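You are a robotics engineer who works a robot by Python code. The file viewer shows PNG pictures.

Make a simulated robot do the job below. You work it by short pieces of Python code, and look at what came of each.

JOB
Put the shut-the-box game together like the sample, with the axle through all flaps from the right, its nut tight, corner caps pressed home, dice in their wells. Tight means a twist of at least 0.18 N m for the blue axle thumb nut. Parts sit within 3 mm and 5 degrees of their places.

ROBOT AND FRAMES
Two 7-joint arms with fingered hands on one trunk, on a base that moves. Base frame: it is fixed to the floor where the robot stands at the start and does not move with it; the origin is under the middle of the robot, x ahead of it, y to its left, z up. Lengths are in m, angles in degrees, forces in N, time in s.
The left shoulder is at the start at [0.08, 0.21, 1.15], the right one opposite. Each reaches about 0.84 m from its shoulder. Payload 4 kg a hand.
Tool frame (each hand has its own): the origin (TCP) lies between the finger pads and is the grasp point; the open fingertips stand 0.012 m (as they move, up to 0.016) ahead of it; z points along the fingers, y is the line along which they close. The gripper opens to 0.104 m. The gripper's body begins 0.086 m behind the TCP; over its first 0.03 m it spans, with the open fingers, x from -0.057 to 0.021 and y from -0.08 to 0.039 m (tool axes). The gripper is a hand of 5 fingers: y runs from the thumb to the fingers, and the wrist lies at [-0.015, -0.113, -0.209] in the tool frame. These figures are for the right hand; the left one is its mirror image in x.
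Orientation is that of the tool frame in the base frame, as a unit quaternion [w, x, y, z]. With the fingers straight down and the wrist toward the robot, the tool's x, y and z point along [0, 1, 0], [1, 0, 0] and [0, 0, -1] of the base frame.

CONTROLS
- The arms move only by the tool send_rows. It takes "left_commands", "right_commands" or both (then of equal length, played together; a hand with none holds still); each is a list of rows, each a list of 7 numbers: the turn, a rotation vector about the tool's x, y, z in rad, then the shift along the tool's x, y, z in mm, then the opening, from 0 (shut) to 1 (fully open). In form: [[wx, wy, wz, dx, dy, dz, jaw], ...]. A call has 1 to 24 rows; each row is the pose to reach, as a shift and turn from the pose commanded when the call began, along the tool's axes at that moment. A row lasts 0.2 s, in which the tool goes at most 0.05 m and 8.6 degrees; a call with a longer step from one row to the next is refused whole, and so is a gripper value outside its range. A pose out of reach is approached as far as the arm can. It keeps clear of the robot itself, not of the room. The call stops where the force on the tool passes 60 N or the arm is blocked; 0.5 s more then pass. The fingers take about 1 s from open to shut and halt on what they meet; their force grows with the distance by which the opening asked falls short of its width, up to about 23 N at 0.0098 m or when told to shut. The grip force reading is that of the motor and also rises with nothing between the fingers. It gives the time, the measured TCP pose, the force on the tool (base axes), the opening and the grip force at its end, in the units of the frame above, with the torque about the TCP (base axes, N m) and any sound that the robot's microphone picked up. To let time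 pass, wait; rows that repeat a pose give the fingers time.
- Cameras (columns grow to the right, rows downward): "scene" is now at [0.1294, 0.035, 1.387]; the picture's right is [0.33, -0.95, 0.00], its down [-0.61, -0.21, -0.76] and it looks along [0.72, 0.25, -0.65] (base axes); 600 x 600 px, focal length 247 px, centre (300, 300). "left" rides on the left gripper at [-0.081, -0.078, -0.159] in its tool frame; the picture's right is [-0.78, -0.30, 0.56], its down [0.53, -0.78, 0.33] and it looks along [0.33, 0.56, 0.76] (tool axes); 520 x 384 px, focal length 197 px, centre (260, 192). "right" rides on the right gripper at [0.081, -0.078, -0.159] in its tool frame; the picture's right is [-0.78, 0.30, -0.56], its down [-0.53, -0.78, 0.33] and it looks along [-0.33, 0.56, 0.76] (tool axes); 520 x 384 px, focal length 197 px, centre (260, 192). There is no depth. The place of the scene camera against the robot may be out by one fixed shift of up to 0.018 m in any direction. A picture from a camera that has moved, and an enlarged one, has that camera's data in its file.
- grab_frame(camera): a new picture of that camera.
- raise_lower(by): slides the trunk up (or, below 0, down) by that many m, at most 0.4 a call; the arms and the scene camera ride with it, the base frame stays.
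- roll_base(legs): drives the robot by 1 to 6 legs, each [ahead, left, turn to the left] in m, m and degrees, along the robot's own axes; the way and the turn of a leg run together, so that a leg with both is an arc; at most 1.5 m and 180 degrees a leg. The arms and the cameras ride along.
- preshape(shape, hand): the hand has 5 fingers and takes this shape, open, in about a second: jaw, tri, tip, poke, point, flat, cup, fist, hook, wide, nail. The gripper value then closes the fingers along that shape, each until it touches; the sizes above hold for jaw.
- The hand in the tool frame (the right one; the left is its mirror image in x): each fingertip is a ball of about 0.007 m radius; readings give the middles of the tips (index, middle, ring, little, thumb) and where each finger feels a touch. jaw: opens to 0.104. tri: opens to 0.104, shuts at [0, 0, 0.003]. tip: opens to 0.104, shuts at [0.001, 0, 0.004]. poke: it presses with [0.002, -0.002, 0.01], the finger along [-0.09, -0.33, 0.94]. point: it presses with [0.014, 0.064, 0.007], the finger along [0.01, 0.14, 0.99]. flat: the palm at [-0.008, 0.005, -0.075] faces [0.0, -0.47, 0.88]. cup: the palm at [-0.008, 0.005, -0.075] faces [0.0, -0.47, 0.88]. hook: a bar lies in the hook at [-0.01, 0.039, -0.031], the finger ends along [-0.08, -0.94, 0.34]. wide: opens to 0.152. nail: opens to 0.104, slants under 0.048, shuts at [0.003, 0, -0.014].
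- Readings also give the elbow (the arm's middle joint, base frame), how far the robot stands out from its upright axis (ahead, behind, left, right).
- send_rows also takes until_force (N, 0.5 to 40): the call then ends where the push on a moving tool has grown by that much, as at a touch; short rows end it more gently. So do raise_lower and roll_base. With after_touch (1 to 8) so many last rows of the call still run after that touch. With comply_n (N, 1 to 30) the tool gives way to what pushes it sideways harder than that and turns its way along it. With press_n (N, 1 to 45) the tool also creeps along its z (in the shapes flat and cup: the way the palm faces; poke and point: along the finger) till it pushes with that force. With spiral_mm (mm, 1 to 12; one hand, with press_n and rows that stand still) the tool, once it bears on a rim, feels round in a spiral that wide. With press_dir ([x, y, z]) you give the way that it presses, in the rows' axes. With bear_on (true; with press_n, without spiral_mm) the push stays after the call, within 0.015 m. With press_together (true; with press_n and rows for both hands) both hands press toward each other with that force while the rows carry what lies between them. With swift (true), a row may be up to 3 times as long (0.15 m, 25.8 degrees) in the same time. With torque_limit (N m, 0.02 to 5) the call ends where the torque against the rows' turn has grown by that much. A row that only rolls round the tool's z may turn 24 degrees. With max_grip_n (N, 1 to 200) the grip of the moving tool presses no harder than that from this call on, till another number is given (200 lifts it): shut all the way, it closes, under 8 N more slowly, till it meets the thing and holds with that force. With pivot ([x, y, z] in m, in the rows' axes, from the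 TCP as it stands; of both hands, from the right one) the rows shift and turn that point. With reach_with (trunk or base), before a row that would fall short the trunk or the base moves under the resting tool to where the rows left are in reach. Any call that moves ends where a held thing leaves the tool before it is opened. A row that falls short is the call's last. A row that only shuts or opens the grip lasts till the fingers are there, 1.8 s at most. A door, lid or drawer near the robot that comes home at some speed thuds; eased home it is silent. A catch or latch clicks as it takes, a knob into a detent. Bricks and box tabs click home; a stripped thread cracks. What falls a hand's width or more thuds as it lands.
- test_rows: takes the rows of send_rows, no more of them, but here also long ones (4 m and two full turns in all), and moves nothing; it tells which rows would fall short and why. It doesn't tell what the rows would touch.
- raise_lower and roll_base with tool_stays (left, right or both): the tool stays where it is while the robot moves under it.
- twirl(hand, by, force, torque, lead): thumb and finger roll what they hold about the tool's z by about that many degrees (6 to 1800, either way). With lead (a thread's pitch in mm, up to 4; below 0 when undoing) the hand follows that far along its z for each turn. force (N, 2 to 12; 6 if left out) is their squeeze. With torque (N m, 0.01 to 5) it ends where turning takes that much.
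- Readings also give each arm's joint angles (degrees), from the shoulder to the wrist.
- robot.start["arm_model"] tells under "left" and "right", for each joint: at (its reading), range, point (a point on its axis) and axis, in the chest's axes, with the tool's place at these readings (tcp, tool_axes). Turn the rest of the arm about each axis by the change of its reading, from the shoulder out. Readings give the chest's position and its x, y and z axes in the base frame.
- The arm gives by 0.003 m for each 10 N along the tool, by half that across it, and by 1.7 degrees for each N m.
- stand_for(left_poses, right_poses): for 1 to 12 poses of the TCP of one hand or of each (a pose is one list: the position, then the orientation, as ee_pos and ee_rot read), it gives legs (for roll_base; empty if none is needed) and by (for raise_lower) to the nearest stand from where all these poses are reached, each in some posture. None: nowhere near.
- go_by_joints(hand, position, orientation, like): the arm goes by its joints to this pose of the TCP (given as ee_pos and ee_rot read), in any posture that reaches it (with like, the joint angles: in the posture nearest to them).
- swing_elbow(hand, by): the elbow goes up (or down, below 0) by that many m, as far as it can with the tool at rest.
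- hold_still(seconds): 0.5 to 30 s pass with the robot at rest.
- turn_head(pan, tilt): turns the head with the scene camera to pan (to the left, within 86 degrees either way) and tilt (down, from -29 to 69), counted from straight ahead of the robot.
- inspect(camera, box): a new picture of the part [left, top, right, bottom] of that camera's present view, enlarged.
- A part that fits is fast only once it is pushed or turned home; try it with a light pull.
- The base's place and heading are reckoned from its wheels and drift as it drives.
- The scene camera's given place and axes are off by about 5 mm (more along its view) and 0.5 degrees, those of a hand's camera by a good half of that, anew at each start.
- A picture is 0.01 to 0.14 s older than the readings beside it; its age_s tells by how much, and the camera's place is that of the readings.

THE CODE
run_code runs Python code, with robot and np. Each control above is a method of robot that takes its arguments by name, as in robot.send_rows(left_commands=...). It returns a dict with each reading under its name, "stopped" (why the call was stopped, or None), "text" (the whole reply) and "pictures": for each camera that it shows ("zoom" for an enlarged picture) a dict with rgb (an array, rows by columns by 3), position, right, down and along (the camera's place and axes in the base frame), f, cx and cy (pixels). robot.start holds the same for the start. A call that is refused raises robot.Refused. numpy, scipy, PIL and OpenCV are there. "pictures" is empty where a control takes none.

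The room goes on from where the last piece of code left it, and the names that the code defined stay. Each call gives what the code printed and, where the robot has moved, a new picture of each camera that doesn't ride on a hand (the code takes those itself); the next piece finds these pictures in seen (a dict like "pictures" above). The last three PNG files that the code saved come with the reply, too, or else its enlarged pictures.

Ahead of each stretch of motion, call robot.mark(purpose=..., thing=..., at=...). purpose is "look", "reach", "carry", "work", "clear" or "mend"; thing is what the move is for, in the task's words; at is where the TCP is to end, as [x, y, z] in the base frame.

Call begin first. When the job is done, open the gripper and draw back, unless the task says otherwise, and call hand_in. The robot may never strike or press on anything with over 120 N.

Request:
begin()

```text
The code runs in /workdir/runs/start0.
clock: 0.0
left_ee_pos: [0.3752, 0.3464, 1.0593]
left_ee_rot: [0.0, 0.707, 0.707, -0.001]
left_ft_force: [-0.2, 0.0, -1.0]
left_wrist_torque: [0.01, 0.01, -0.02]
left_gripper_width: 0.1037
left_grasp_force: 0.0
left_shape: jaw
left_fingertips: [[-0.0061, 0.058, 0.0037], [0.011, 0.058, 0.0036], [0.0281, 0.0598, -0.0001], [0.0432, 0.0571, -0.0191], [-0.0001, -0.059, 0.0019]]
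left_joint angles: [-106.5, -66.5, 145.4, 120.6, 70.7, -115.3, 20.5]
left_elbow: [0.1473, 0.4743, 1.0177]
right_ee_pos: [0.5643, -0.0269, 1.0648]
right_ee_rot: [0.0, 0.708, 0.707, 0.0]
right_ft_force: [-0.2, 1.0, 0.3]
right_wrist_torque: [-0.03, 0.05, -0.01]
right_gripper_width: 0.1038
right_grasp_force: 0.1
right_shape: jaw
right_fingertips: [[0.0058, 0.0579, 0.003], [-0.0115, 0.0588, 0.0036], [-0.0279, 0.0594, 0.0007], [-0.0436, 0.0572, -0.019], [0.0002, -0.0592, 0.0024]]
right_joint angles: [-27.4, 65.9, 4.3, 82.9, -20.0, -112.5, 10.8]
right_elbow: [0.313, -0.0875, 1.0107]
trunk travel left (down, up): [-0.525, 0.315]
robot x, y, heading: [0.0026, 0.0011, 0.2]
stands out: [0.64, 0.27, 0.544, 0.295]
chest position: [0.0031, 0.0021, 1.1507]
chest axes: [[1.0, 0.0, -0.0024], [0.0, 1.0, -0.0014], [0.0024, 0.0014, 1.0]]
head pan, tilt: [19.0, 40.0]
at 0 s; pictures: scene
```

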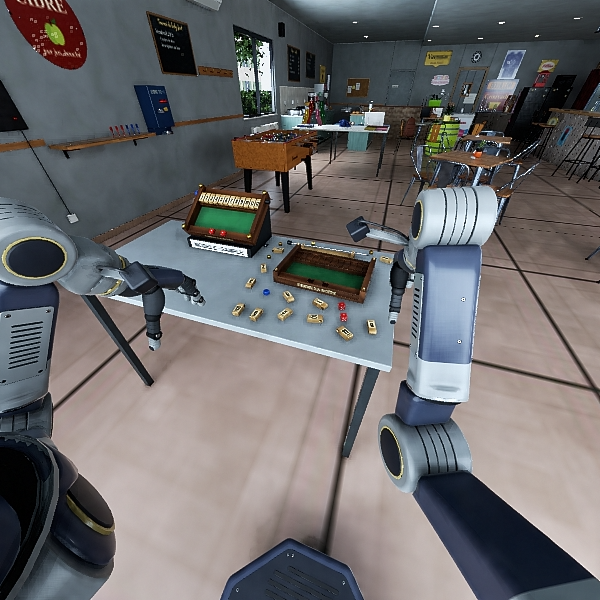

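```python
from PIL import Image
import json
print({k:v for k,v in robot.start.items() if k not in ('pictures','text')})
def save(p,name):
    Image.fromarray(p['rgb']).save(name)
r=robot.inspect(camera='scene',box=[170,170,400,360])
z=r['pictures']['zoom'];print(z['rgb'].shape,{k:v for k,v in z.items() if k!='rgb'})
save(z,'a.png')
r=robot.inspect(camera='scene',box=[175,170,285,280]);save(r['pictures']['zoom'],'b.png')
r=robot.inspect(camera='scene',box=[260,220,390,350]);save(r['pictures']['zoom'],'c.png')
```

```text
{'stopped': None, 'clock': 0.0, 'left_ee_pos': [0.3752, 0.3464, 1.0593], 'left_ee_rot': [0.0, 0.707, 0.707, -0.001], 'left_ft_force': [-0.2, 0.0, -1.0], 'left_wrist_torque': [0.01, 0.01, -0.02], 'left_gripper_width': 0.1037, 'left_grasp_force': 0.0, 'left_shape': 'jaw', 'left_fingertips': [[-0.0061, 0.058, 0.0037], [0.011, 0.058, 0.0036], [0.0281, 0.0598, -0.0001], [0.0432, 0.0571, -0.0191], [-0.0001, -0.059, 0.0019]], 'left_joint angles': [-106.5, -66.5, 145.4, 120.6, 70.7, -115.3, 20.5], 'left_elbow': [0.1473, 0.4743, 1.0177], 'right_ee_pos': [0.5643, -0.0269, 1.0648], 'right_ee_rot': [0.0, 0.708, 0.707, 0.0], 'right_ft_force': [-0.2, 1.0, 0.3], 'right_wrist_torque': [-0.03, 0.05, -0.01], 'right_gripper_width': 0.1038, 'right_grasp_force': 0.1, 'right_shape': 'jaw', 'right_fingertips': [[0.0058, 0.0579, 0.003], [-0.0115, 0.0588, 0.0036], [-0.0279, 0.0594, 0.0007], [-0.0436, 0.0572, -0.019], [0.0002, -0.0592, 0.0024]], 'right_joint angles': [-27.4, 65.9, 4.3, 82.9, -20.0, -112.5, 10.8], 'right_elbow': [0.313, -0.0875, 1.0107], 'trunk travel left (down, up)': [-0.525, 0.315], 'robot x, y, heading': [0.0026, 0.0011, 0.2], 'stands out': [0.64, 0.27, 0.544, 0.295], 'chest position': [0.0031, 0.0021, 1.1507], 'chest axes': [[1.0, 0.0, -0.0024], [0.0, 1.0, -0.0014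], [0.0024, 0.0014, 1.0]], 'head pan, tilt': [19.0, 40.0], 'arm_model': {'left': {'at': [-106.47, -66.51, 145.39, 120.59, 70.73, -115.34, 20.46], 'range': [[-107.0, 107.0], [-66.0, 124.0], [-147.0, 147.0], [2.0, 147.0], [-164.0, 164.0], [-115.0, 115.0], [-172.0, 172.0]], 'point': [[0.077, 0.2082, 0.0706], [0.0772, 0.2083, 0.0006], [0.1007, 0.2876, -0.0351], [0.1428, 0.4693, -0.1336], [0.1716, 0.4222, -0.0525], [0.2562, 0.3576, 0.1215], [0.2986, 0.3577, 0.0658]], 'axis': [[-0.0024, -0.0014, 1.0], [-0.959, 0.2835, -0.0019], [-0.261, -0.8801, 0.3967], [0.7263, -0.4497, -0.5198], [-0.4145, 0.3166, -0.8532], [-0.2779, -0.9368, -0.2126], [-0.6058, -0.0009, 0.7956]], 'slides': [False, False, False, False, False, False, False], 'tcp': [0.3707, 0.3428, -0.0871], 'tool_axes': [[-0.0002, 1.0, 0.001], [1.0, 0.0002, 0.005], [0.005, 0.001, -1.0]]}, 'right': {'at': [-27.42, 65.88, 4.25, 82.88, -19.96, -112.5, 10.77], 'range': [[-107.0, 107.0], [-66.0, 124.0], [-147.0, 147.0], [2.0, 147.0], [-164.0, 164.0], [-115.0, 115.0], [-172.0, 172.0]], 'point': [[0.077, -0.2118, 0.07], [0.0772, -0.2117, 0.0], [0.1502, -0.1738, -0.0366], [0.3127, -0.0878, -0.1401], [0.3447, -0.0793, -0.0478], [0.4449, -0.0443, 0.1264], [0.4873, -0.0443, 0.0707]], 'axis': [[0.0024, 0.0014, -1.0], [0.4605, -0.8876, -0.0002], [0.8112, 0.4209, -0.406], [0.4325, -0.8991, -0.0679], [0.4912, 0.1718, 0.8539], [0.1485, -0.9825, 0.1123], [0.605, 0.0004, -0.7962]], 'slides': [False, False, False, False, False, False, False], 'tcp': [0.5592, -0.0292, -0.0823], 'tool_axes': [[0.0003, 1.0, 0.0008], [1.0, -0.0003, 0.004], [0.004, 0.0008, -1.0]]}}}
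(600, 600, 3) {'position': array([0.1294, 0.035 , 1.387 ]), 'right': array([ 3.250e-01, -9.457e-01,  6.000e-04]), 'down': array([-0.6099, -0.2101, -0.7641]), 'along': array([ 0.7228,  0.248 , -0.645 ]), 'f': 644.0, 'cx': 339.1, 'cy': 391.3, 'age_s': 0.04}
at 0 s; pictures: a.png, b.png, c.png
```

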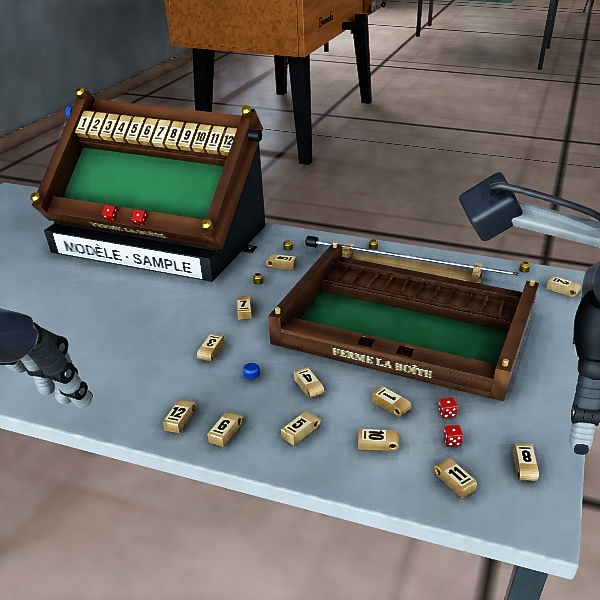

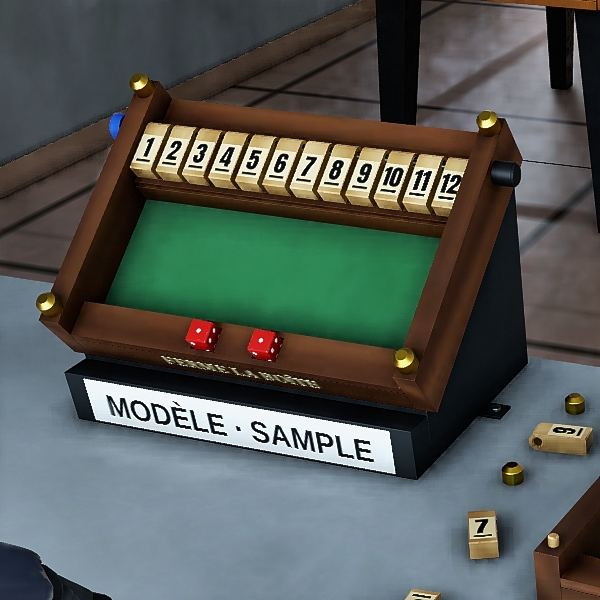

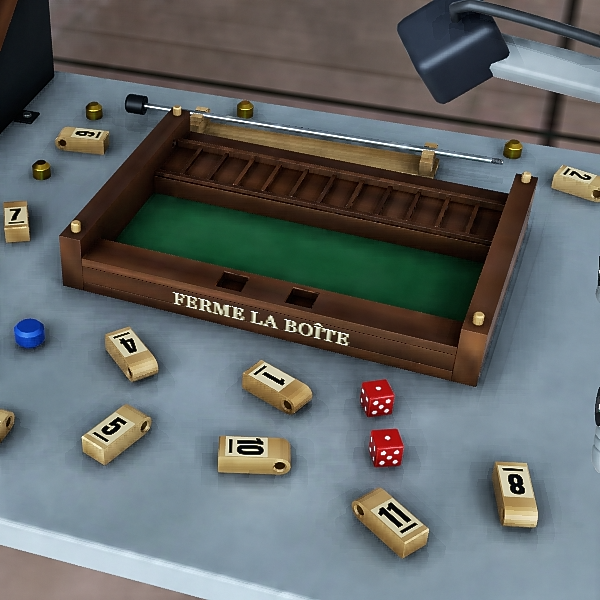

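```python
Z={}
def insp(name,box,cam='scene'):
    r=robot.inspect(camera=cam,box=box);z=r['pictures']['zoom'];Z[name]=z;save(z,name+'.png');return z
insp('a',[265,230,335,300]);insp('b',[320,235,400,315]);insp('c',[175,175,235,235])
for k in 'abc': print({kk:v for kk,v in Z[k].items() if kk!='rgb'},Z[k]['rgb'].shape)
```

```text
{'position': array([0.1294, 0.035 , 1.387 ]), 'right': array([ 3.250e-01, -9.457e-01,  6.000e-04]), 'down': array([-0.6099, -0.2101, -0.7641]), 'along': array([ 0.7228,  0.248 , -0.645 ]), 'f': 2116.0, 'cx': 300.0, 'cy': 600.0, 'age_s': 0.04} (600, 600, 3)
{'position': array([0.1294, 0.035 , 1.387 ]), 'right': array([ 3.250e-01, -9.457e-01,  6.000e-04]), 'down': array([-0.6099, -0.2101, -0.7641]), 'along': array([ 0.7228,  0.248 , -0.645 ]), 'f': 1851.5, 'cx': -150.0, 'cy': 487.5, 'age_s': 0.04} (600, 600, 3)
{'position': array([0.1294, 0.035 , 1.387 ]), 'right': array([ 3.250e-01, -9.457e-01,  6.000e-04]), 'down': array([-0.6099, -0.2101, -0.7641]), 'along': array([ 0.7228,  0.248 , -0.645 ]), 'f': 2468.7, 'cx': 1250.0, 'cy': 1250.0, 'age_s': 0.04} (600, 600, 3)
at 0 s; pictures: a.png, b.png, c.png
```

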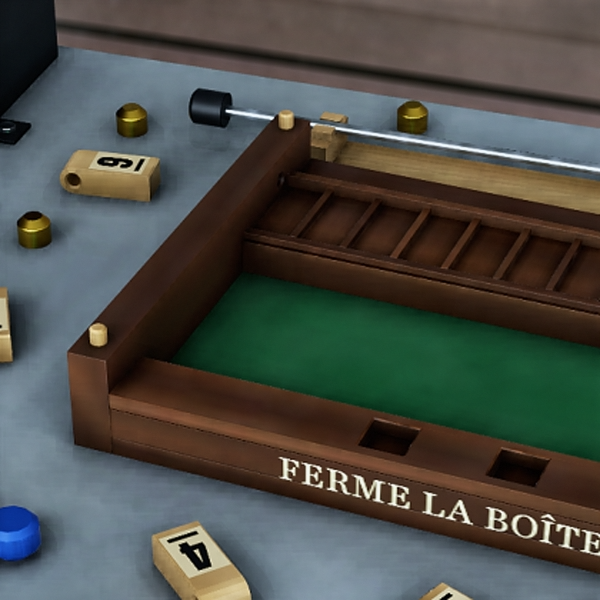

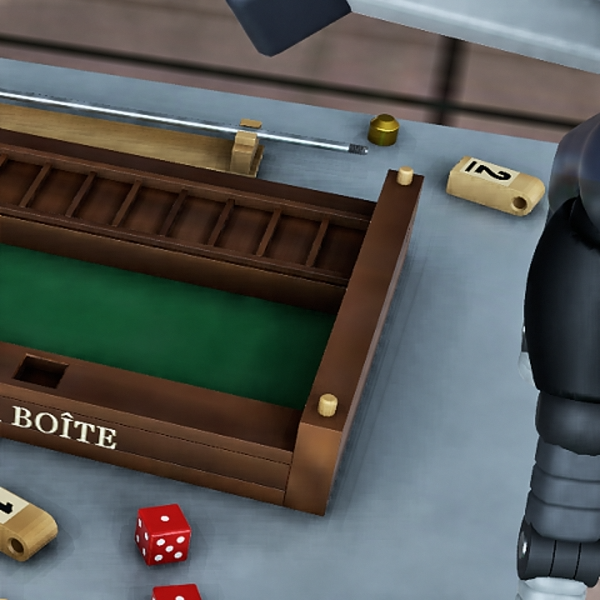

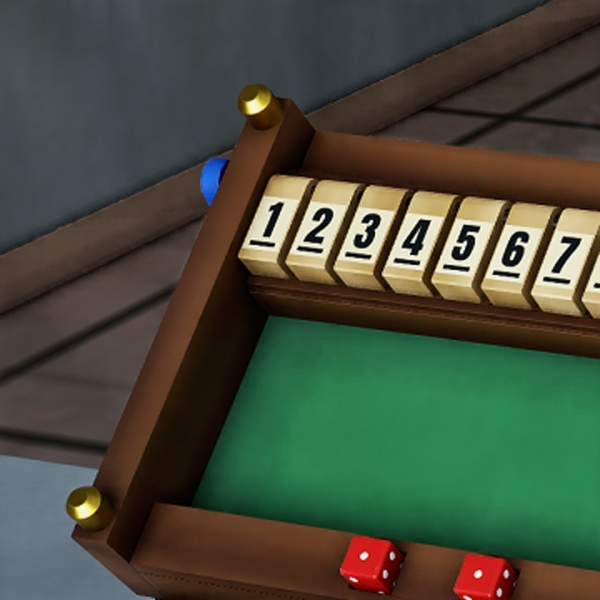

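```python
r=robot.grab_frame(camera='left');L0=r['pictures']['left'];save(L0,'a.png')
r=robot.grab_frame(camera='right');R0=r['pictures']['right'];save(R0,'b.png')
for z in (L0,R0): print({kk:v for kk,v in z.items() if kk!='rgb'})
insp('c',[225,185,285,245])
```

```text
{'position': array([0.2987, 0.2649, 1.2198]), 'right': array([-0.2957, -0.7769, -0.5557]), 'down': array([-0.7779,  0.5335, -0.3319]), 'along': array([ 0.5544,  0.3342, -0.7622]), 'f': 196.9, 'cx': 260.0, 'cy': 192.0, 'age_s': 0.029}
{'position': array([0.4866, 0.0553, 1.2237]), 'right': array([ 0.2957, -0.7759,  0.5572]), 'down': array([-0.7776, -0.5344, -0.3313]), 'along': array([ 0.5548, -0.3353, -0.7614]), 'f': 196.9, 'cx': 260.0, 'cy': 192.0, 'age_s': 0.032}
at 0 s; pictures: a.png, b.png, c.png
```

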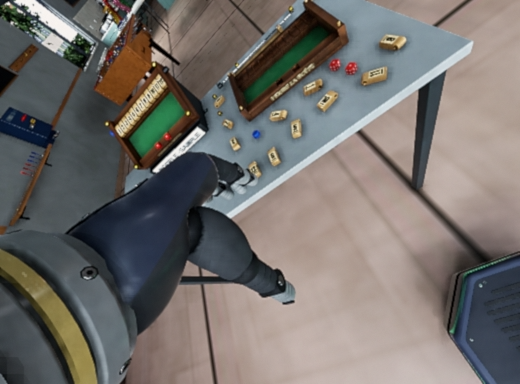

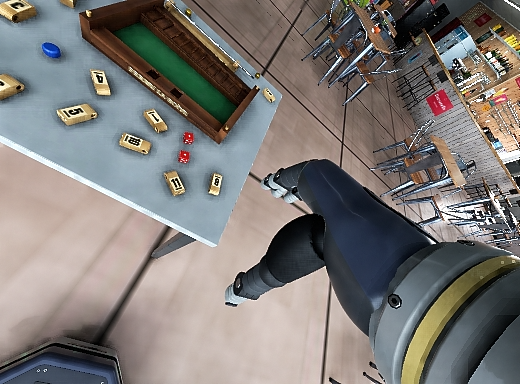

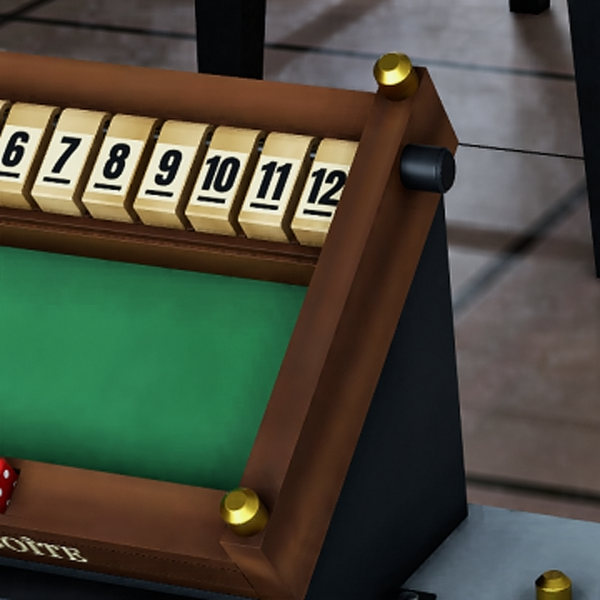

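```python
insp('a',[60,0,290,230],'right');insp('b',[200,0,420,200],'left');insp('c',[260,220,390,350])
for k in 'abc': print({kk:v for kk,v in Z[k].items() if kk!='rgb'},Z[k]['rgb'].shape)
RA,LA,SA=Z['a'],Z['b'],Z['c']
```

```text
{'position': array([0.4866, 0.0553, 1.2237]), 'right': array([ 0.2957, -0.7759,  0.5572]), 'down': array([-0.7776, -0.5344, -0.3313]), 'along': array([ 0.5548, -0.3353, -0.7614]), 'f': 328.8, 'cx': 401.9, 'cy': 320.6, 'age_s': 0.032} (384, 520, 3)
{'position': array([0.2987, 0.2649, 1.2198]), 'right': array([-0.2957, -0.7769, -0.5557]), 'down': array([-0.7779,  0.5335, -0.3319]), 'along': array([ 0.5544,  0.3342, -0.7622]), 'f': 378.1, 'cx': 164.0, 'cy': 368.6, 'age_s': 0.029} (384, 520, 3)
{'position': array([0.1294, 0.035 , 1.387 ]), 'right': array([ 3.250e-01, -9.457e-01,  6.000e-04]), 'down': array([-0.6099, -0.2101, -0.7641]), 'along': array([ 0.7228,  0.248 , -0.645 ]), 'f': 1139.4, 'cx': 184.6, 'cy': 369.2, 'age_s': 0.04} (600, 600, 3)
at 0 s; pictures: a.png, b.png, c.png
```

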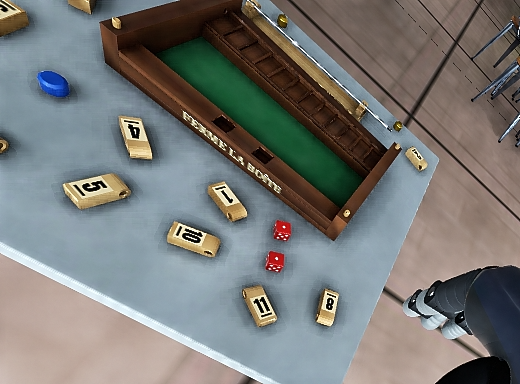

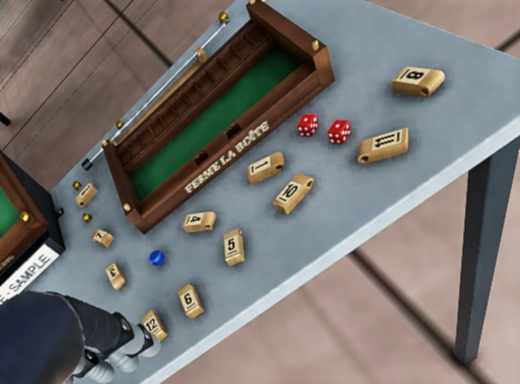

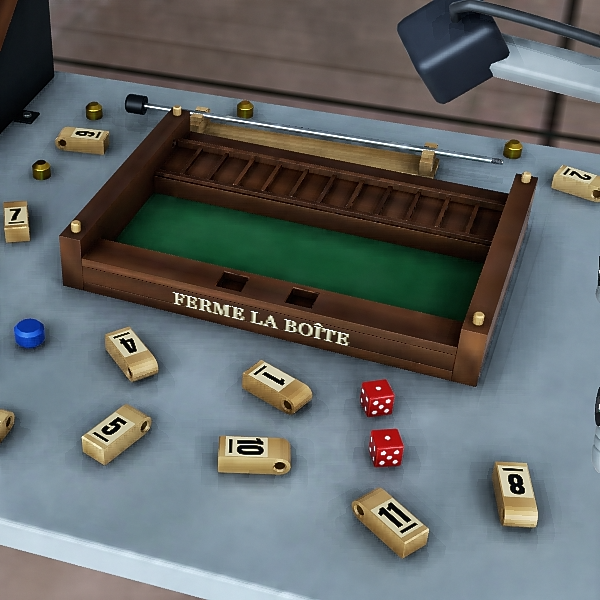

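```python
def ray(z,u,v):
    d=z['along']+z['right']*(u-z['cx'])/z['f']+z['down']*(v-z['cy'])/z['f']
    return np.array(z['position']),d/np.linalg.norm(d)
def tri(obs):
    A=np.zeros((3,3));b=np.zeros(3);rs=[]
    for z,u,v in obs:
        p,d=ray(z,u,v);M=np.eye(3)-np.outer(d,d);A+=M;b+=M@p;rs.append((p,M))
    x=np.linalg.solve(A,b)
    return x,[round(float(np.linalg.norm(M@(x-p)))*1000,1) for p,M in rs]
def onz(z,u,v,h):
    p,d=ray(z,u,v);return p+d*(h-p[2])/d[2]
def proj(z,P):
    q=np.asarray(P)-z['position'];w=q@z['along']
    return np.stack([z['cx']+z['f']*(q@z['right'])/w,z['cy']+z['f']*(q@z['down'])/w],-1)
np.set_printoptions(precision=4,suppress=True,linewidth=160)
pts={'die1':((283,227),(308,120),(378,388)),'die2':((276,258),(341,127),(387,438)),'pegFR':((347,212),(316,44),(479,316)),'pegFL':((116,21),(127,206),(76,224)),'nut':((52,80),(157,256),(29,327)),'boxFRbot':((334,240),(333,82),(476,385)),'boxFLbot':((106,62),(144,234),(64,285))}
for k,(a,b,c) in pts.items():
    print(k,tri([(RA,*a),(LA,*b),(SA,*c)]),tri([(RA,*a),(LA,*b)]))
```

```text
die1 (array([0.7919, 0.1033, 0.8252]), [3.6, 2.9, 5.7]) (array([0.7956, 0.1009, 0.8245]), [1.4, 1.4])
die2 (array([0.7426, 0.0859, 0.8232]), [3.8, 2.5, 6.1]) (array([0.7461, 0.0833, 0.8227]), [0.1, 0.1])
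pegFR (array([0.8538, 0.0442, 0.8636]), [3.1, 3.2, 4.7]) (array([0.8584, 0.0422, 0.8626]), [1.9, 1.9])
pegFL (array([0.8774, 0.3815, 0.8584]), [5.1, 4.9, 7.5]) (array([0.8796, 0.3783, 0.8588]), [3.2, 3.2])
nut (array([0.7842, 0.3851, 0.8147]), [4.7, 4.8, 8.3]) (array([0.7856, 0.3809, 0.8158]), [2.1, 2.1])
boxFRbot (array([0.8502, 0.0353, 0.8007]), [3.5, 4.5, 5.4]) (array([0.8536, 0.0335, 0.8007]), [2.9, 2.9])
boxFLbot (array([0.8679, 0.3924, 0.8001]), [5.0, 5.8, 8.2]) (array([0.8695, 0.3886, 0.8018]), [3.4, 3.4])
at 0 s; pictures: none, as the robot has not moved
```

```python
import cv2
def rect(z,h,x0,x1,y0,y1,res=0.001,grid=0.05,name=None):
    xs=np.arange(x1,x0,-res);ys=np.arange(y1,y0,-res)
    X,Y=np.meshgrid(xs,ys,indexing='ij')
    P=np.stack([X,Y,np.full_like(X,h)],-1)
    uv=proj(z,P).astype(np.float32)
    im=cv2.remap(z['rgb'],uv[...,0]-0.5,uv[...,1]-0.5,cv2.INTER_CUBIC)
    im=np.ascontiguousarray(im)
    if grid:
        ov=im.copy()
        for x in np.arange(np.ceil(x0/grid)*grid,x1,grid):
            r=int(round((x1-x)/res));cv2.line(ov,(0,r),(im.shape[1],r),(255,255,0),1);cv2.putText(im,'%.3f'%x,(0,r-2),0,0.4,(255,255,0),1);cv2.putText(ov,'%.3f'%x,(0,r-2),0,0.4,(255,255,0),1)
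        for y in np.arange(np.ceil(y0/grid)*grid,y1,grid):
            c=int(round((y1-y)/res));cv2.line(ov,(c,0),(c,im.shape[0]),(255,255,0),1);cv2.putText(im,'%.3f'%y,(c+2,12),0,0.4,(255,255,0),1);cv2.putText(ov,'%.3f'%y,(c+2,12),0,0.4,(255,255,0),1)
        im=cv2.addWeighted(im,0.7,ov,0.3,0)
    if name: Image.fromarray(im).save(name)
    return im
S1=insp('a',[70,160,410,400])
rect(S1,0.80,0.5,1.4,-0.2,1.2,res=0.0014,grid=0.1,name='b.png')
S2=insp('c',[220,225,400,360])
rect(S2,0.81,0.55,1.25,-0.1,0.65,res=0.0008,grid=0.05,name='c.png');
```

```text
at 0 s; pictures: a.png, b.png, c.png
```

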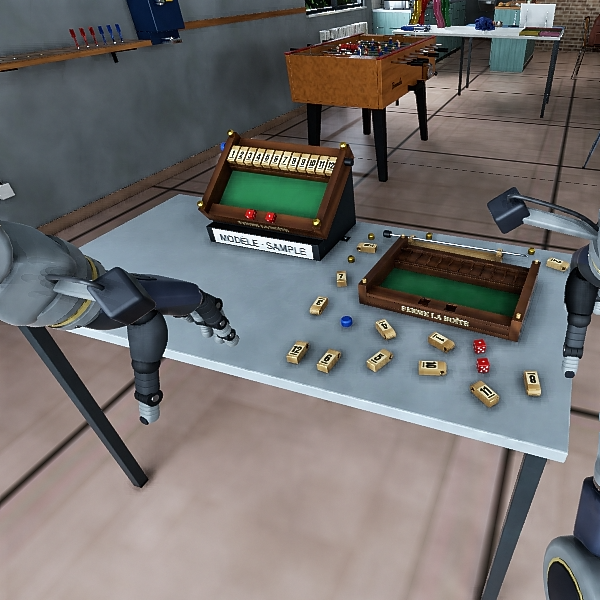

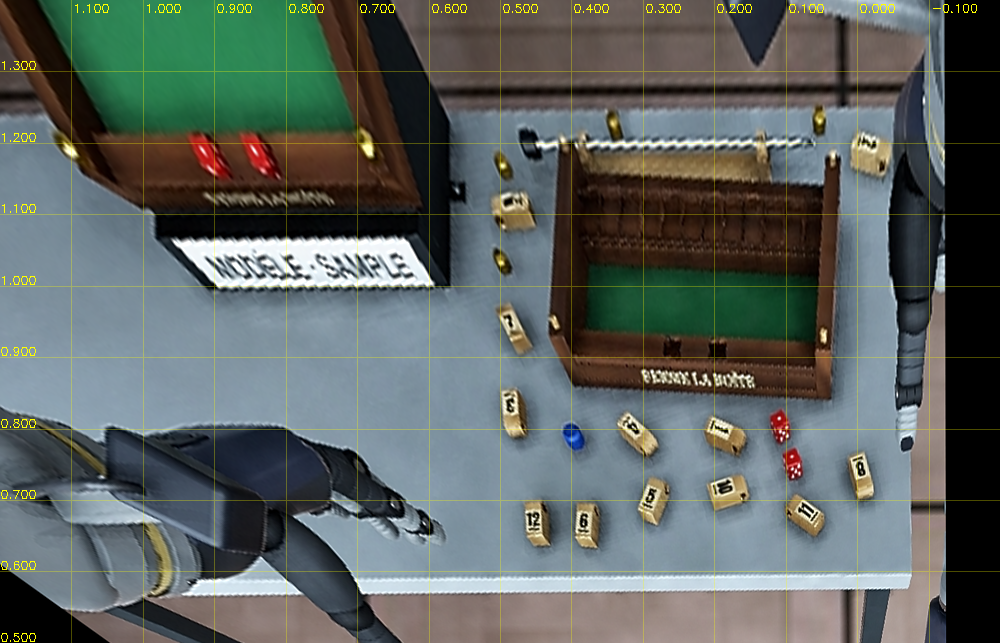

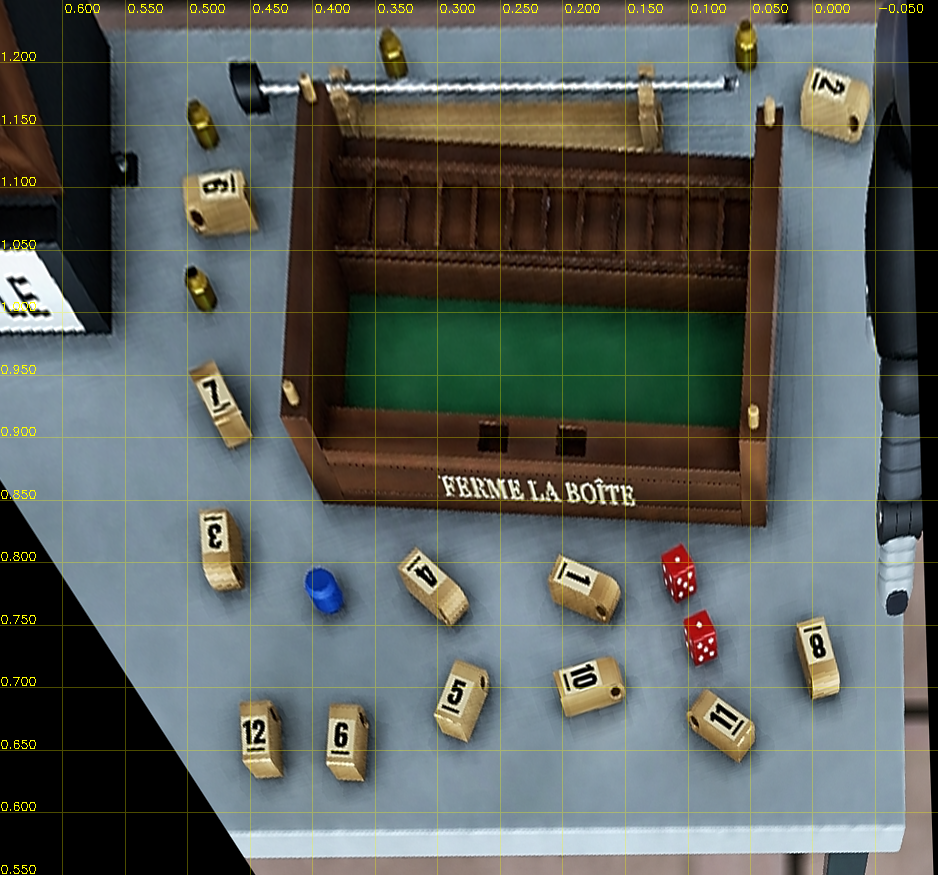

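```python
import time
from scipy.spatial.transform import Rotation as Rot, Slerp
def q2R(q): return Rot.from_quat([q[1],q[2],q[3],q[0]]).as_matrix()
def R2q(R):
    q=Rot.from_matrix(R).as_quat();return [float(q[3]),float(q[0]),float(q[1]),float(q[2])]
RD=np.array([[0,1,0],[1,0,0],[0,0,-1.]]).T
def Rz(a): return Rot.from_euler('z',a,degrees=True).as_matrix()
def Ry(a): return Rot.from_euler('y',a,degrees=True).as_matrix()
def Rx(a): return Rot.from_euler('x',a,degrees=True).as_matrix()
def down(yaw=0,pitch=0,roll=0): return Rz(yaw)@Ry(-pitch)@Rx(roll)@RD
def pose(p,R): return [float(x) for x in p]+R2q(R)
S0=robot.start['pictures']['scene']
for h in (0.15,0.2,0.25,0.3):
    print(h,onz(S0,290,539,h),onz(S0,222,590,h),onz(S0,355,575,h),onz(L0,449,310,h),onz(L0,452,275,h),onz(R0,58,340,h),onz(R0,120,360,h))
print(robot.stand_for(left_poses=[pose([1.14,0.49,0.81],down()),pose([1.19,0.33,0.81],down()),pose([0.66,0.44,0.81],down())],right_poses=[pose([1.2,0.05,0.81],down()),pose([0.67,0.07,0.81],down())]))
```

```text
0.15 [0.2359 0.1091 0.15  ] [0.0522 0.2755 0.15  ] [ 0.2252 -0.1276  0.15  ] [0.1587 0.1992 0.15  ] [0.2529 0.1179 0.15  ] [0.2606 0.0954 0.15  ] [ 0.2488 -0.1233  0.15  ]
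0.2 [0.2316 0.1061 0.2   ] [0.0553 0.2658 0.2   ] [ 0.2214 -0.1211  0.2   ] [0.1652 0.2023 0.2   ] [0.255  0.1247 0.2   ] [0.2711 0.0935 0.2   ] [ 0.2599 -0.115   0.2   ]
0.25 [0.2273 0.1031 0.25  ] [0.0585 0.2561 0.25  ] [ 0.2175 -0.1145  0.25  ] [0.1718 0.2053 0.25  ] [0.2572 0.1316 0.25  ] [0.2816 0.0916 0.25  ] [ 0.271  -0.1067  0.25  ]
0.3 [0.223  0.1001 0.3   ] [0.0616 0.2464 0.3   ] [ 0.2136 -0.1079  0.3   ] [0.1783 0.2084 0.3   ] [0.2593 0.1385 0.3   ] [0.2921 0.0898 0.3   ] [ 0.2821 -0.0984  0.3   ]
{'stopped': None, 'text': 'legs: [[0.6, 0.3, 0.0]]\nby: 0.0', 'legs': [[0.6, 0.3, 0.0]], 'by': 0.0, 'pictures': {}}
at 0 s; pictures: scene
```

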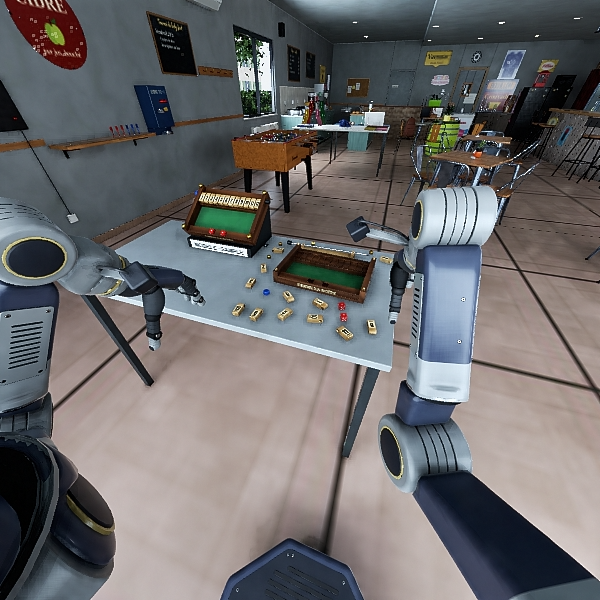

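```python
from scipy.optimize import least_squares
print('leg foot',onz(S0,346,457,0),onz(S0,342,453,0),onz(S0,350,457,0))
print(tri([(S0,346,457),(L0,417,188),(R0,155,257)]))
print('leg top',onz(S0,367,368,0.77),onz(S0,379,372,0.77))
print('left leg foot',onz(S0,150,386,0))
AM=robot.start['arm_model']
def rodr(a,t):
    K=np.array([[0,-a[2],a[1]],[a[2],0,-a[0]],[-a[1],a[0],0]]);return np.eye(3)+np.sin(t)*K+(1-np.cos(t))*K@K
class Arm:
    def __init__(s,h):
        m=AM[h];s.q0=np.array(m['at']);s.rng=np.array(m['range']);s.P=np.array(m['point']);s.A=np.array(m['axis']);s.A/=np.linalg.norm(s.A,axis=1)[:,None]
        s.t=np.array(m['tcp']);U,_,V=np.linalg.svd(np.array(m['tool_axes']).T);s.R=U@V
    def fk(s,q,full=False):
        R=np.eye(3);t=np.zeros(3);ps=[];ax=[]
        for i in range(7):
            ps.append(R@s.P[i]+t);ax.append(R@s.A[i])
            Ri=rodr(s.A[i],np.radians(q[i]-s.q0[i]));t=t+R@(s.P[i]-Ri@s.P[i]);R=R@Ri
        p=R@s.t+t;Rt=R@s.R
        return (p,Rt,np.array(ps),np.array(ax)) if full else (p,Rt)
    def ik(s,p,R,q,iters=60,margin=0):
        q=np.array(q,float);lo=s.rng[:,0]+margin;hi=s.rng[:,1]-margin
        for it in range(iters):
            pc,Rc,ps,ax=s.fk(q,True)
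            e=np.r_[p-pc,0.2*Rot.from_matrix(R@Rc.T).as_rotvec()]
            if np.linalg.norm(e)<3e-4: break
            J=np.vstack([np.cross(ax,pc-ps).T,0.2*ax.T])
            free=np.ones(7,bool)
            for k in range(3):
                Jf=J*free
                dq=np.degrees(Jf.T@np.linalg.solve(Jf@Jf.T+1e-4*np.eye(6),e))
                bad=((q<=lo+1e-6)&(dq<0))|((q>=hi-1e-6)&(dq>0))
                if not bad.any(): break
                free&=~bad
            m=np.abs(dq).max()
            if m>20: dq*=20/m
            q=np.clip(q+dq,lo,hi)
        return q,np.linalg.norm(e)
ARM={h:Arm(h) for h in ('left','right')}
for h in ARM:
    p,R,ps,ax=ARM[h].fk(np.zeros(7),True);print(h,p,R,ps,ax,sep='\n')
```

```text
leg foot [ 0.6146 -0.0408  0.    ] [ 0.6256 -0.0184  0.    ] [ 0.621  -0.0596  0.    ]
(array([ 0.6423, -0.0481, -0.0527]), [9.8, 11.0, 4.3])
leg top [ 0.5933 -0.013   0.77  ] [ 0.5909 -0.0474  0.77  ]
left leg foot [0.6055 1.1753 0.    ]
left
[ 0.0437  0.1945 -0.8349]
[[ 0.      0.8    -0.5999]
 [ 1.      0.0009  0.0013]
 [ 0.0016 -0.5999 -0.8   ]]
[[ 0.077   0.2082  0.0706]
 [ 0.0772  0.2083  0.0006]
 [ 0.0773  0.2084 -0.0895]
 [ 0.0578  0.2087 -0.2995]
 [ 0.078   0.2089 -0.3955]
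 [ 0.0784  0.2092 -0.5995]
 [ 0.0786  0.2093 -0.6695]]
[[-0.0024 -0.0014  1.    ]
 [ 0.     -1.     -0.0014]
 [-0.0024 -0.0014  1.    ]
 [ 0.     -1.     -0.0014]
 [-0.0024 -0.0015  1.    ]
 [ 0.0001 -1.     -0.0015]
 [-0.0024 -0.0015  1.    ]]
right
[ 0.0439 -0.1955 -0.8354]
[[ 0.0001  0.8001 -0.5999]
 [ 1.      0.0008  0.0012]
 [ 0.0015 -0.5999 -0.8001]]
[[ 0.077  -0.2118  0.07  ]
 [ 0.0772 -0.2117 -0.    ]
 [ 0.0774 -0.2116 -0.09  ]
 [ 0.0579 -0.2113 -0.3001]
 [ 0.0781 -0.2111 -0.3961]
 [ 0.0786 -0.2108 -0.6   ]
 [ 0.0789 -0.2108 -0.67  ]]
[[ 0.0024  0.0014 -1.    ]
 [ 0.     -1.     -0.0015]
 [ 0.0025  0.0014 -1.    ]
 [ 0.     -1.     -0.0014]
 [ 0.0024  0.0014 -1.    ]
 [-0.0001 -1.     -0.0014]
 [ 0.0024  0.0014 -1.    ]]
at 0 s; pictures: none, as the robot has not moved
```

```python
robot.mark(purpose='look',thing='game parts on the table',at=[0.5643,-0.0269,1.0648])
r=robot.turn_head(pan=0,tilt=62)
print(r['text'])
```

```text
clock: 1.3
left_ee_pos: [0.3756, 0.3463, 1.06]
left_ee_rot: [0.0, 0.707, 0.707, -0.002]
left_ft_force: [0.4, -0.1, 0.0]
left_wrist_torque: [0.03, -0.01, -0.01]
left_gripper_width: 0.1037
left_grasp_force: 0.1
left_shape: jaw
left_fingertips: [[-0.0061, 0.058, 0.0037], [0.011, 0.058, 0.0036], [0.0281, 0.0598, -0.0001], [0.0432, 0.0571, -0.0191], [-0.0001, -0.059, 0.0019]]
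left_joint angles: [-106.6, -66.6, 145.3, 120.5, 70.7, -115.3, 20.5]
left_elbow: [0.1455, 0.4721, 1.0148]
right_ee_pos: [0.5642, -0.0272, 1.0645]
right_ee_rot: [0.001, 0.708, 0.707, -0.001]
right_ft_force: [0.3, -0.8, 0.0]
right_wrist_torque: [-0.01, 0.04, -0.01]
right_gripper_width: 0.1038
right_grasp_force: 0.1
right_shape: jaw
right_fingertips: [[0.0058, 0.0579, 0.003], [-0.0115, 0.0588, 0.0036], [-0.0279, 0.0594, 0.0007], [-0.0436, 0.0572, -0.019], [0.0002, -0.0592, 0.0024]]
right_joint angles: [-27.4, 65.9, 4.2, 82.9, -20.0, -112.5, 10.7]
right_elbow: [0.313, -0.0875, 1.0107]
trunk travel left (down, up): [-0.525, 0.315]
robot x, y, heading: [0.0026, 0.0011, 0.2]
stands out: [0.64, 0.27, 0.544, 0.295]
chest position: [0.0031, 0.0021, 1.1507]
chest axes: [[1.0, 0.0, -0.0024], [0.0, 1.0, -0.0014], [0.0024, 0.0014, 1.0]]
head pan, tilt: [-0.1, 61.9]
at 1 s; pictures: scene
```

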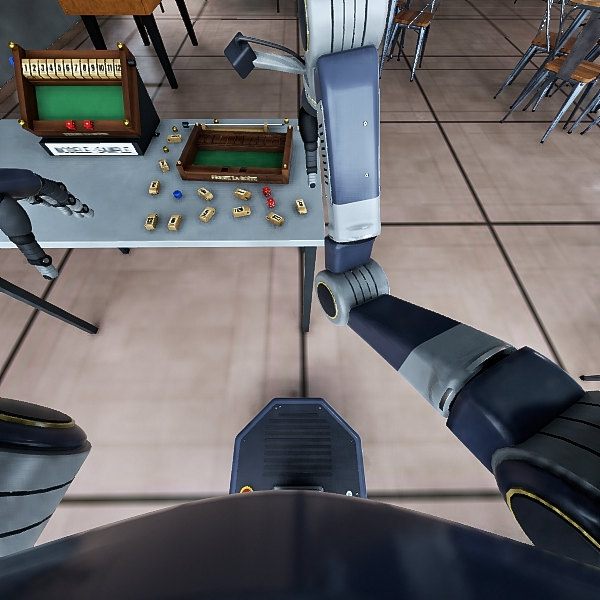

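```python
S1=seen['scene'];print({k:v for k,v in S1.items() if k!='rgb'})
for h in (1.25,1.2,1.0,0.8): print(onz(S1,300,491,h))
for h in (0.15,0.25): print([onz(S1,u,v,h) for u,v in ((273,398),(323,398),(236,437),(361,437),(230,490),(367,490))])
print('leg',onz(S1,306,332,0),onz(S1,300,247,0.77),onz(S1,316,247,0.77))
rng=np.random.default_rng(0)
def sols(h,p,R,chest,n=12,margin=2):
    a=ARM[h];out=[]
    for i in range(n):
        q=rng.uniform(a.rng[:,0]*0.8,a.rng[:,1]*0.8)
        q,e=a.ik(np.array(p)-chest,R,q,margin=margin)
        if e<1e-3: out.append(q)
    return out
# analytic-ish scan: sample elbow circle
def scan(h,p,R,chest,margin=2):
    """all solutions over the swivel circle (S-R-S with elbow offset)"""
    a=ARM[h];sg=1 if h=='left' else -1
    p0,R0_,ps,ax=a.fk(np.zeros(7),True)
    sh=ps[1];wr=ps[5]
    Rw=R@R0_.T
    W=np.array(p)-chest+Rw@(wr-p0)
    d=np.linalg.norm(W-sh)
    L=np.hypot(0.3,0.02);off=np.arctan2(0.02,0.3)
    if d>2*L: return []
    bend=np.pi-2*np.arcsin(d/(2*L))
    q4=bend-2*off
    if not (a.rng[3,0]+margin<=np.degrees(q4)<=a.rng[3,1]-margin): return []
    ny=np.array([0,-1.,0]);az=np.array([0,0,float(sg)])
    R4=rodr(ny,q4);v=np.array([-0.02,0,-0.3])+R4@np.array([0.02,0,-0.3])
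    u=(W-sh)/d;v/=np.linalg.norm(v)
    c=np.cross(v,u);Rb=rodr(c/np.linalg.norm(c),np.arctan2(np.linalg.norm(c),v@u))
    out=[]
    def zyz(M):
        b=np.arccos(np.clip(M[2,2],-1,1));A=np.arctan2(M[1,2],M[0,2]);C=np.arctan2(M[2,1],-M[2,0])
        w=lambda x:(x+np.pi)%(2*np.pi)-np.pi
        return [(sg*A,-b,sg*C),(sg*w(A+np.pi),b,sg*w(C+np.pi))]
    for s in np.radians(np.arange(0,360,5)):
        R3=rodr(u,s)@Rb
        for t in zyz(R3):
            if np.any(np.degrees(t)<a.rng[:3,0]+margin) or np.any(np.degrees(t)>a.rng[:3,1]-margin): continue
            for w_ in zyz((R3@R4).T@Rw):
                q=np.degrees(np.r_[t,q4,w_])
                if np.all(q>=a.rng[:,0]+margin) and np.all(q<=a.rng[:,1]-margin): out.append(q)
    return out
ch=np.array([0.003,0.002,1.15])
ss=scan('right',[0.5643,-0.0269,1.0648],down(),ch,margin=0);print(len(ss));
for q in ss[::4]: print(q.round(0),ARM['right'].fk(q)[0]+ch)
```

```text
{'position': array([0.1079, 0.0019, 1.353 ]), 'right': array([-0.0013, -1.    ,  0.0014]), 'down': array([-0.8835,  0.0005, -0.4685]), 'along': array([ 0.4685, -0.0019, -0.8835]), 'f': 246.9, 'cx': 300.0, 'cy': 300.0, 'age_s': 0.028}
[0.0901 0.0018 1.25  ]
[0.0815 0.0017 1.2   ]
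[0.047  0.0015 1.    ]
[0.0125 0.0012 0.8   ]
[array([0.2406, 0.123 , 0.15  ]), array([ 0.2403, -0.1048,  0.15  ]), array([0.0854, 0.2728, 0.15  ]), array([ 0.0847, -0.2598,  0.15  ]), array([-0.0961,  0.2745,  0.15  ]), array([-0.0969, -0.2621,  0.15  ])]
[array([0.2295, 0.1129, 0.25  ]), array([ 0.2293, -0.0959,  0.25  ]), array([0.0873, 0.2503, 0.25  ]), array([ 0.0866, -0.2381,  0.25  ]), array([-0.0791,  0.2519,  0.25  ]), array([-0.0799, -0.2401,  0.25  ])]
leg [ 0.6151 -0.0356  0.    ] [0.598  0.0004 0.77  ] [ 0.598  -0.0479  0.77  ]
86
[ -30.   66.    8.   82.  -24. -111.    8.] [ 0.564  -0.027   1.0659]
[ -40.   69.   24.   82.  -38. -106.   -1.] [ 0.564  -0.027   1.0659]
[-52.  76.  42.  82. -55. -97. -10.] [ 0.564  -0.027   1.0659]
[-57.  81.  51.  82. -63. -91. -13.] [ 0.564  -0.027   1.0659]
[-60.  86.  59.  82. -70. -85. -16.] [ 0.564  -0.027   1.0659]
[-63.  92.  66.  82. -77. -79. -18.] [ 0.564 -0.027  1.066]
[-66.  98.  74.  82. -85. -72. -19.] [ 0.564 -0.027  1.066]
[-67. 105.  81.  82. -92. -66. -19.] [ 0.564 -0.027  1.066]
[ -68.  111.   88.   82. -100.  -59.  -18.] [ 0.564 -0.027  1.066]
[ -68.  118.   96.   82. -109.  -53.  -16.] [ 0.564 -0.027  1.066]
[  18.  124. -103.   82.   91.  -66.   68.] [ 0.5642 -0.0271  1.066 ]
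[ 19. 117. -95.  82.  84. -73.  67.] [ 0.5642 -0.0271  1.066 ]
[ 19. 110. -87.  82.  76. -79.  66.] [ 0.5642 -0.0271  1.0659]
[ 18. 104. -80.  82.  69. -86.  64.] [ 0.5642 -0.0271  1.0659]
[ 17.  98. -73.  82.  62. -92.  62.] [ 0.5642 -0.0271  1.0659]
[ 14.  91. -65.  82.  54. -97.  58.] [ 0.5641 -0.0271  1.0659]
[  11.   86.  -58.   82.   46. -102.   54.] [ 0.5641 -0.0271  1.0659]
[   7.   80.  -50.   82.   37. -107.   49.] [ 0.5641 -0.0271  1.0659]
[   3.   76.  -41.   82.   27. -110.   43.] [ 0.5641 -0.0271  1.0659]
[  -3.   72.  -32.   82.   18. -113.   36.] [ 0.5641 -0.0271  1.0659]
[ -12.   67.  -18.   82.    2. -114.   26.] [ 0.5641 -0.027   1.0659]
[ -27.   66.    3.   82.  -19. -112.   12.] [ 0.564  -0.027   1.0659]
at 1 s; pictures: none, as the robot has not moved
```

```python
FL={12:(0.655,0.44,3),6:(0.655,0.37,0),5:(0.69,0.278,-25),10:(0.70,0.175,-78),11:(0.67,0.072,45),8:(0.725,0.0,-170),1:(0.778,0.182,-120),4:(0.78,0.302,-140),3:(0.812,0.472,-175),7:(0.925,0.472,25),9:(1.085,0.472,95),2:(1.165,-0.018,-105)}
def yawstr(h,p,ch,**k):
    return ''.join(('#' if len(scan(h,p,down(y,**k),ch))>=3 else '.') if True else '' for y in range(-180,180,15))
for bx,by,cz in ((0.5,0.28,1.15),(0.5,0.28,1.28)):
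    ch=np.array([bx,by,cz]);print(ch,'  yaw from -180 step 15 (0 at index 12)')
    for n,(x,y,t) in FL.items():
        print('%2d'%n,'%5d'%t,'L',yawstr('left',[x,y,0.81],ch),'R',yawstr('right',[x,y,0.81],ch),' idx',round((t+180)/15))
    for y in (0.36,0.22,0.07):
        print('slot',y,'L',yawstr('left',[1.03,y,0.85],ch),'R',yawstr('right',[1.03,y,0.85],ch))
```

```text
[0.5  0.28 1.15]   yaw from -180 step 15 (0 at index 12)
12     3 L #########....########### R ########################  idx 12
 6     0 L ########...############# R ########################  idx 12
 5   -25 L ######################## R ########################  idx 10
10   -78 L ######################## R ##############..########  idx 7
11    45 L ######################## R ##########....##########  idx 15
 8  -170 L ################........ R ##########.#############  idx 1
 1  -120 L ######################## R ########################  idx 4
 4  -140 L ######################## R ########################  idx 3
 3  -175 L ######################## R ########################  idx 0
 7    25 L ######################## R ........###############.  idx 14
 9    95 L ....#################... R ...........#######......  idx 18
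 2  -105 L ........................ R ......###########.......  idx 5
slot 0.36 L ######################## R .......###############..
slot 0.22 L ...################..... R ...#####################
slot 0.07 L .....##########......... R ########################
[0.5  0.28 1.28]   yaw from -180 step 15 (0 at index 12)
12     3 L ######################## R ########################  idx 12
 6     0 L ######################## R ########################  idx 12
 5   -25 L ######################## R ########################  idx 10
10   -78 L ######################## R ########################  idx 7
11    45 L ###################..### R ########################  idx 15
 8  -170 L ..#############......... R ########################  idx 1
 1  -120 L ######################## R ########################  idx 4
 4  -140 L ######################## R ########################  idx 3
 3  -175 L ######################## R ........################  idx 0
 7    25 L ######################## R ..........###########...  idx 14
 9    95 L ......#############..... R ..............#.........  idx 18
 2  -105 L ........................ R ........#######.........  idx 5
slot 0.36 L ...##################... R ........############....
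slot 0.22 L ....##############...... R .....#################..
slot 0.07 L .......#######.......... R ..####################..
at 1 s; pictures: none, as the robot has not moved
```

```python
ST=dict(r)
def upd(r):
    global ST
    if 'left_ee_pos' in r: ST=dict(r)
    return r
def cur(h): return np.array(ST[h+'_ee_pos']),q2R(ST[h+'_ee_rot'])
def torows(h,poses):
    p0,R0=cur(h);rows=[]
    for p,R,j in poses:
        w=Rot.from_matrix(R0.T@R).as_rotvec();d=R0.T@(np.array(p)-p0)*1000
        rows.append([float(x) for x in np.r_[w,d,j]])
    return rows
def test(h,poses,off=(0,0,0)):
    rows=torows(h,[(np.array(p)-np.array(off),R,1.0) for p,R in poses])
    try: return robot.test_rows(**{h+'_commands':rows})['text']
    except robot.Refused as e: return 'REF '+str(e)
SY={n:0.372-0.0262*(n-0.5) for n in range(1,13)}
def seq(n):
    x,y,t=FL[n];out=[]
    if abs(t)>100: out.append(([x,y,0.95],down(t/2)))
    out+= [([x,y,0.88],down(t)),([x,y,0.81],down(t)),([x,y,0.88],down(t))]
    out+=[([(x+1.03)/2,(y+SY[n])/2,0.92],down(t/2)),([1.03,SY[n],0.9],down(-3)),([1.03,SY[n],0.84],down(-3))]
    return out
for h,n in (('left',12),('left',6),('right',6),('right',12),('left',3)):
    print(h,n,test(h,seq(n),(0.36,0.26,0.0)),'\n')
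```

```text
left 12 left hand would fall short: row 1, 2, 3, 4, 5, 6 (row 1: the arm would meet the robot's body; short by 0.114 m and 1.0 degrees; no clear posture reaches the last pose from here; it does with the base 0.071 m ahead and -0.071 to the left; it does with the tool turned by [-22.0, -20.0, 0.0] degrees about the base axes; with reach_with the robot looks for a place from which the rows are in reach)
left fingertips at the last pose, as now bent (base frame): [[0.728, -0.199, 0.838], [0.73, -0.182, 0.837], [0.731, -0.166, 0.841], [0.729, -0.15, 0.86], [0.611, -0.187, 0.839]] 

left 6 left hand would fall short: row 1, 2, 3, 4, 5, 6 (row 1: the arm would meet the robot's body; short by 0.152 m and 0.0 degrees; another posture of the arm reaches the last pose; with reach_with the robot looks for a place from which the rows are in reach)
left fingertips at the last pose, as now bent (base frame): [[0.728, -0.042, 0.838], [0.73, -0.025, 0.837], [0.731, -0.008, 0.841], [0.729, 0.007, 0.86], [0.611, -0.03, 0.839]] 

right 6 every row is in reach
right fingertips at the last pose, as now bent (base frame): [[0.727, -0.029, 0.838], [0.727, -0.046, 0.837], [0.727, -0.063, 0.841], [0.724, -0.077, 0.86], [0.61, -0.029, 0.839]] 

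right 12 every row is in reach
right fingertips at the last pose, as now bent (base frame): [[0.727, -0.186, 0.838], [0.728, -0.203, 0.837], [0.727, -0.22, 0.841], [0.724, -0.235, 0.86], [0.61, -0.186, 0.839]] 

left 3 left hand would fall short: row 1, 2, 3, 4, 5, 6, 7 (row 1: joint 1, 2 at its end (1 is at the shoulder); short by 0.086 m and 39.0 degrees; another posture of the arm reaches the last pose; with reach_with the robot looks for a place from which the rows are in reach)
left fingertips at the last pose, as now bent (base frame): [[0.728, 0.036, 0.839], [0.73, 0.053, 0.838], [0.731, 0.07, 0.842], [0.729, 0.085, 0.861], [0.611, 0.049, 0.839]]
at 1 s; pictures: scene
```

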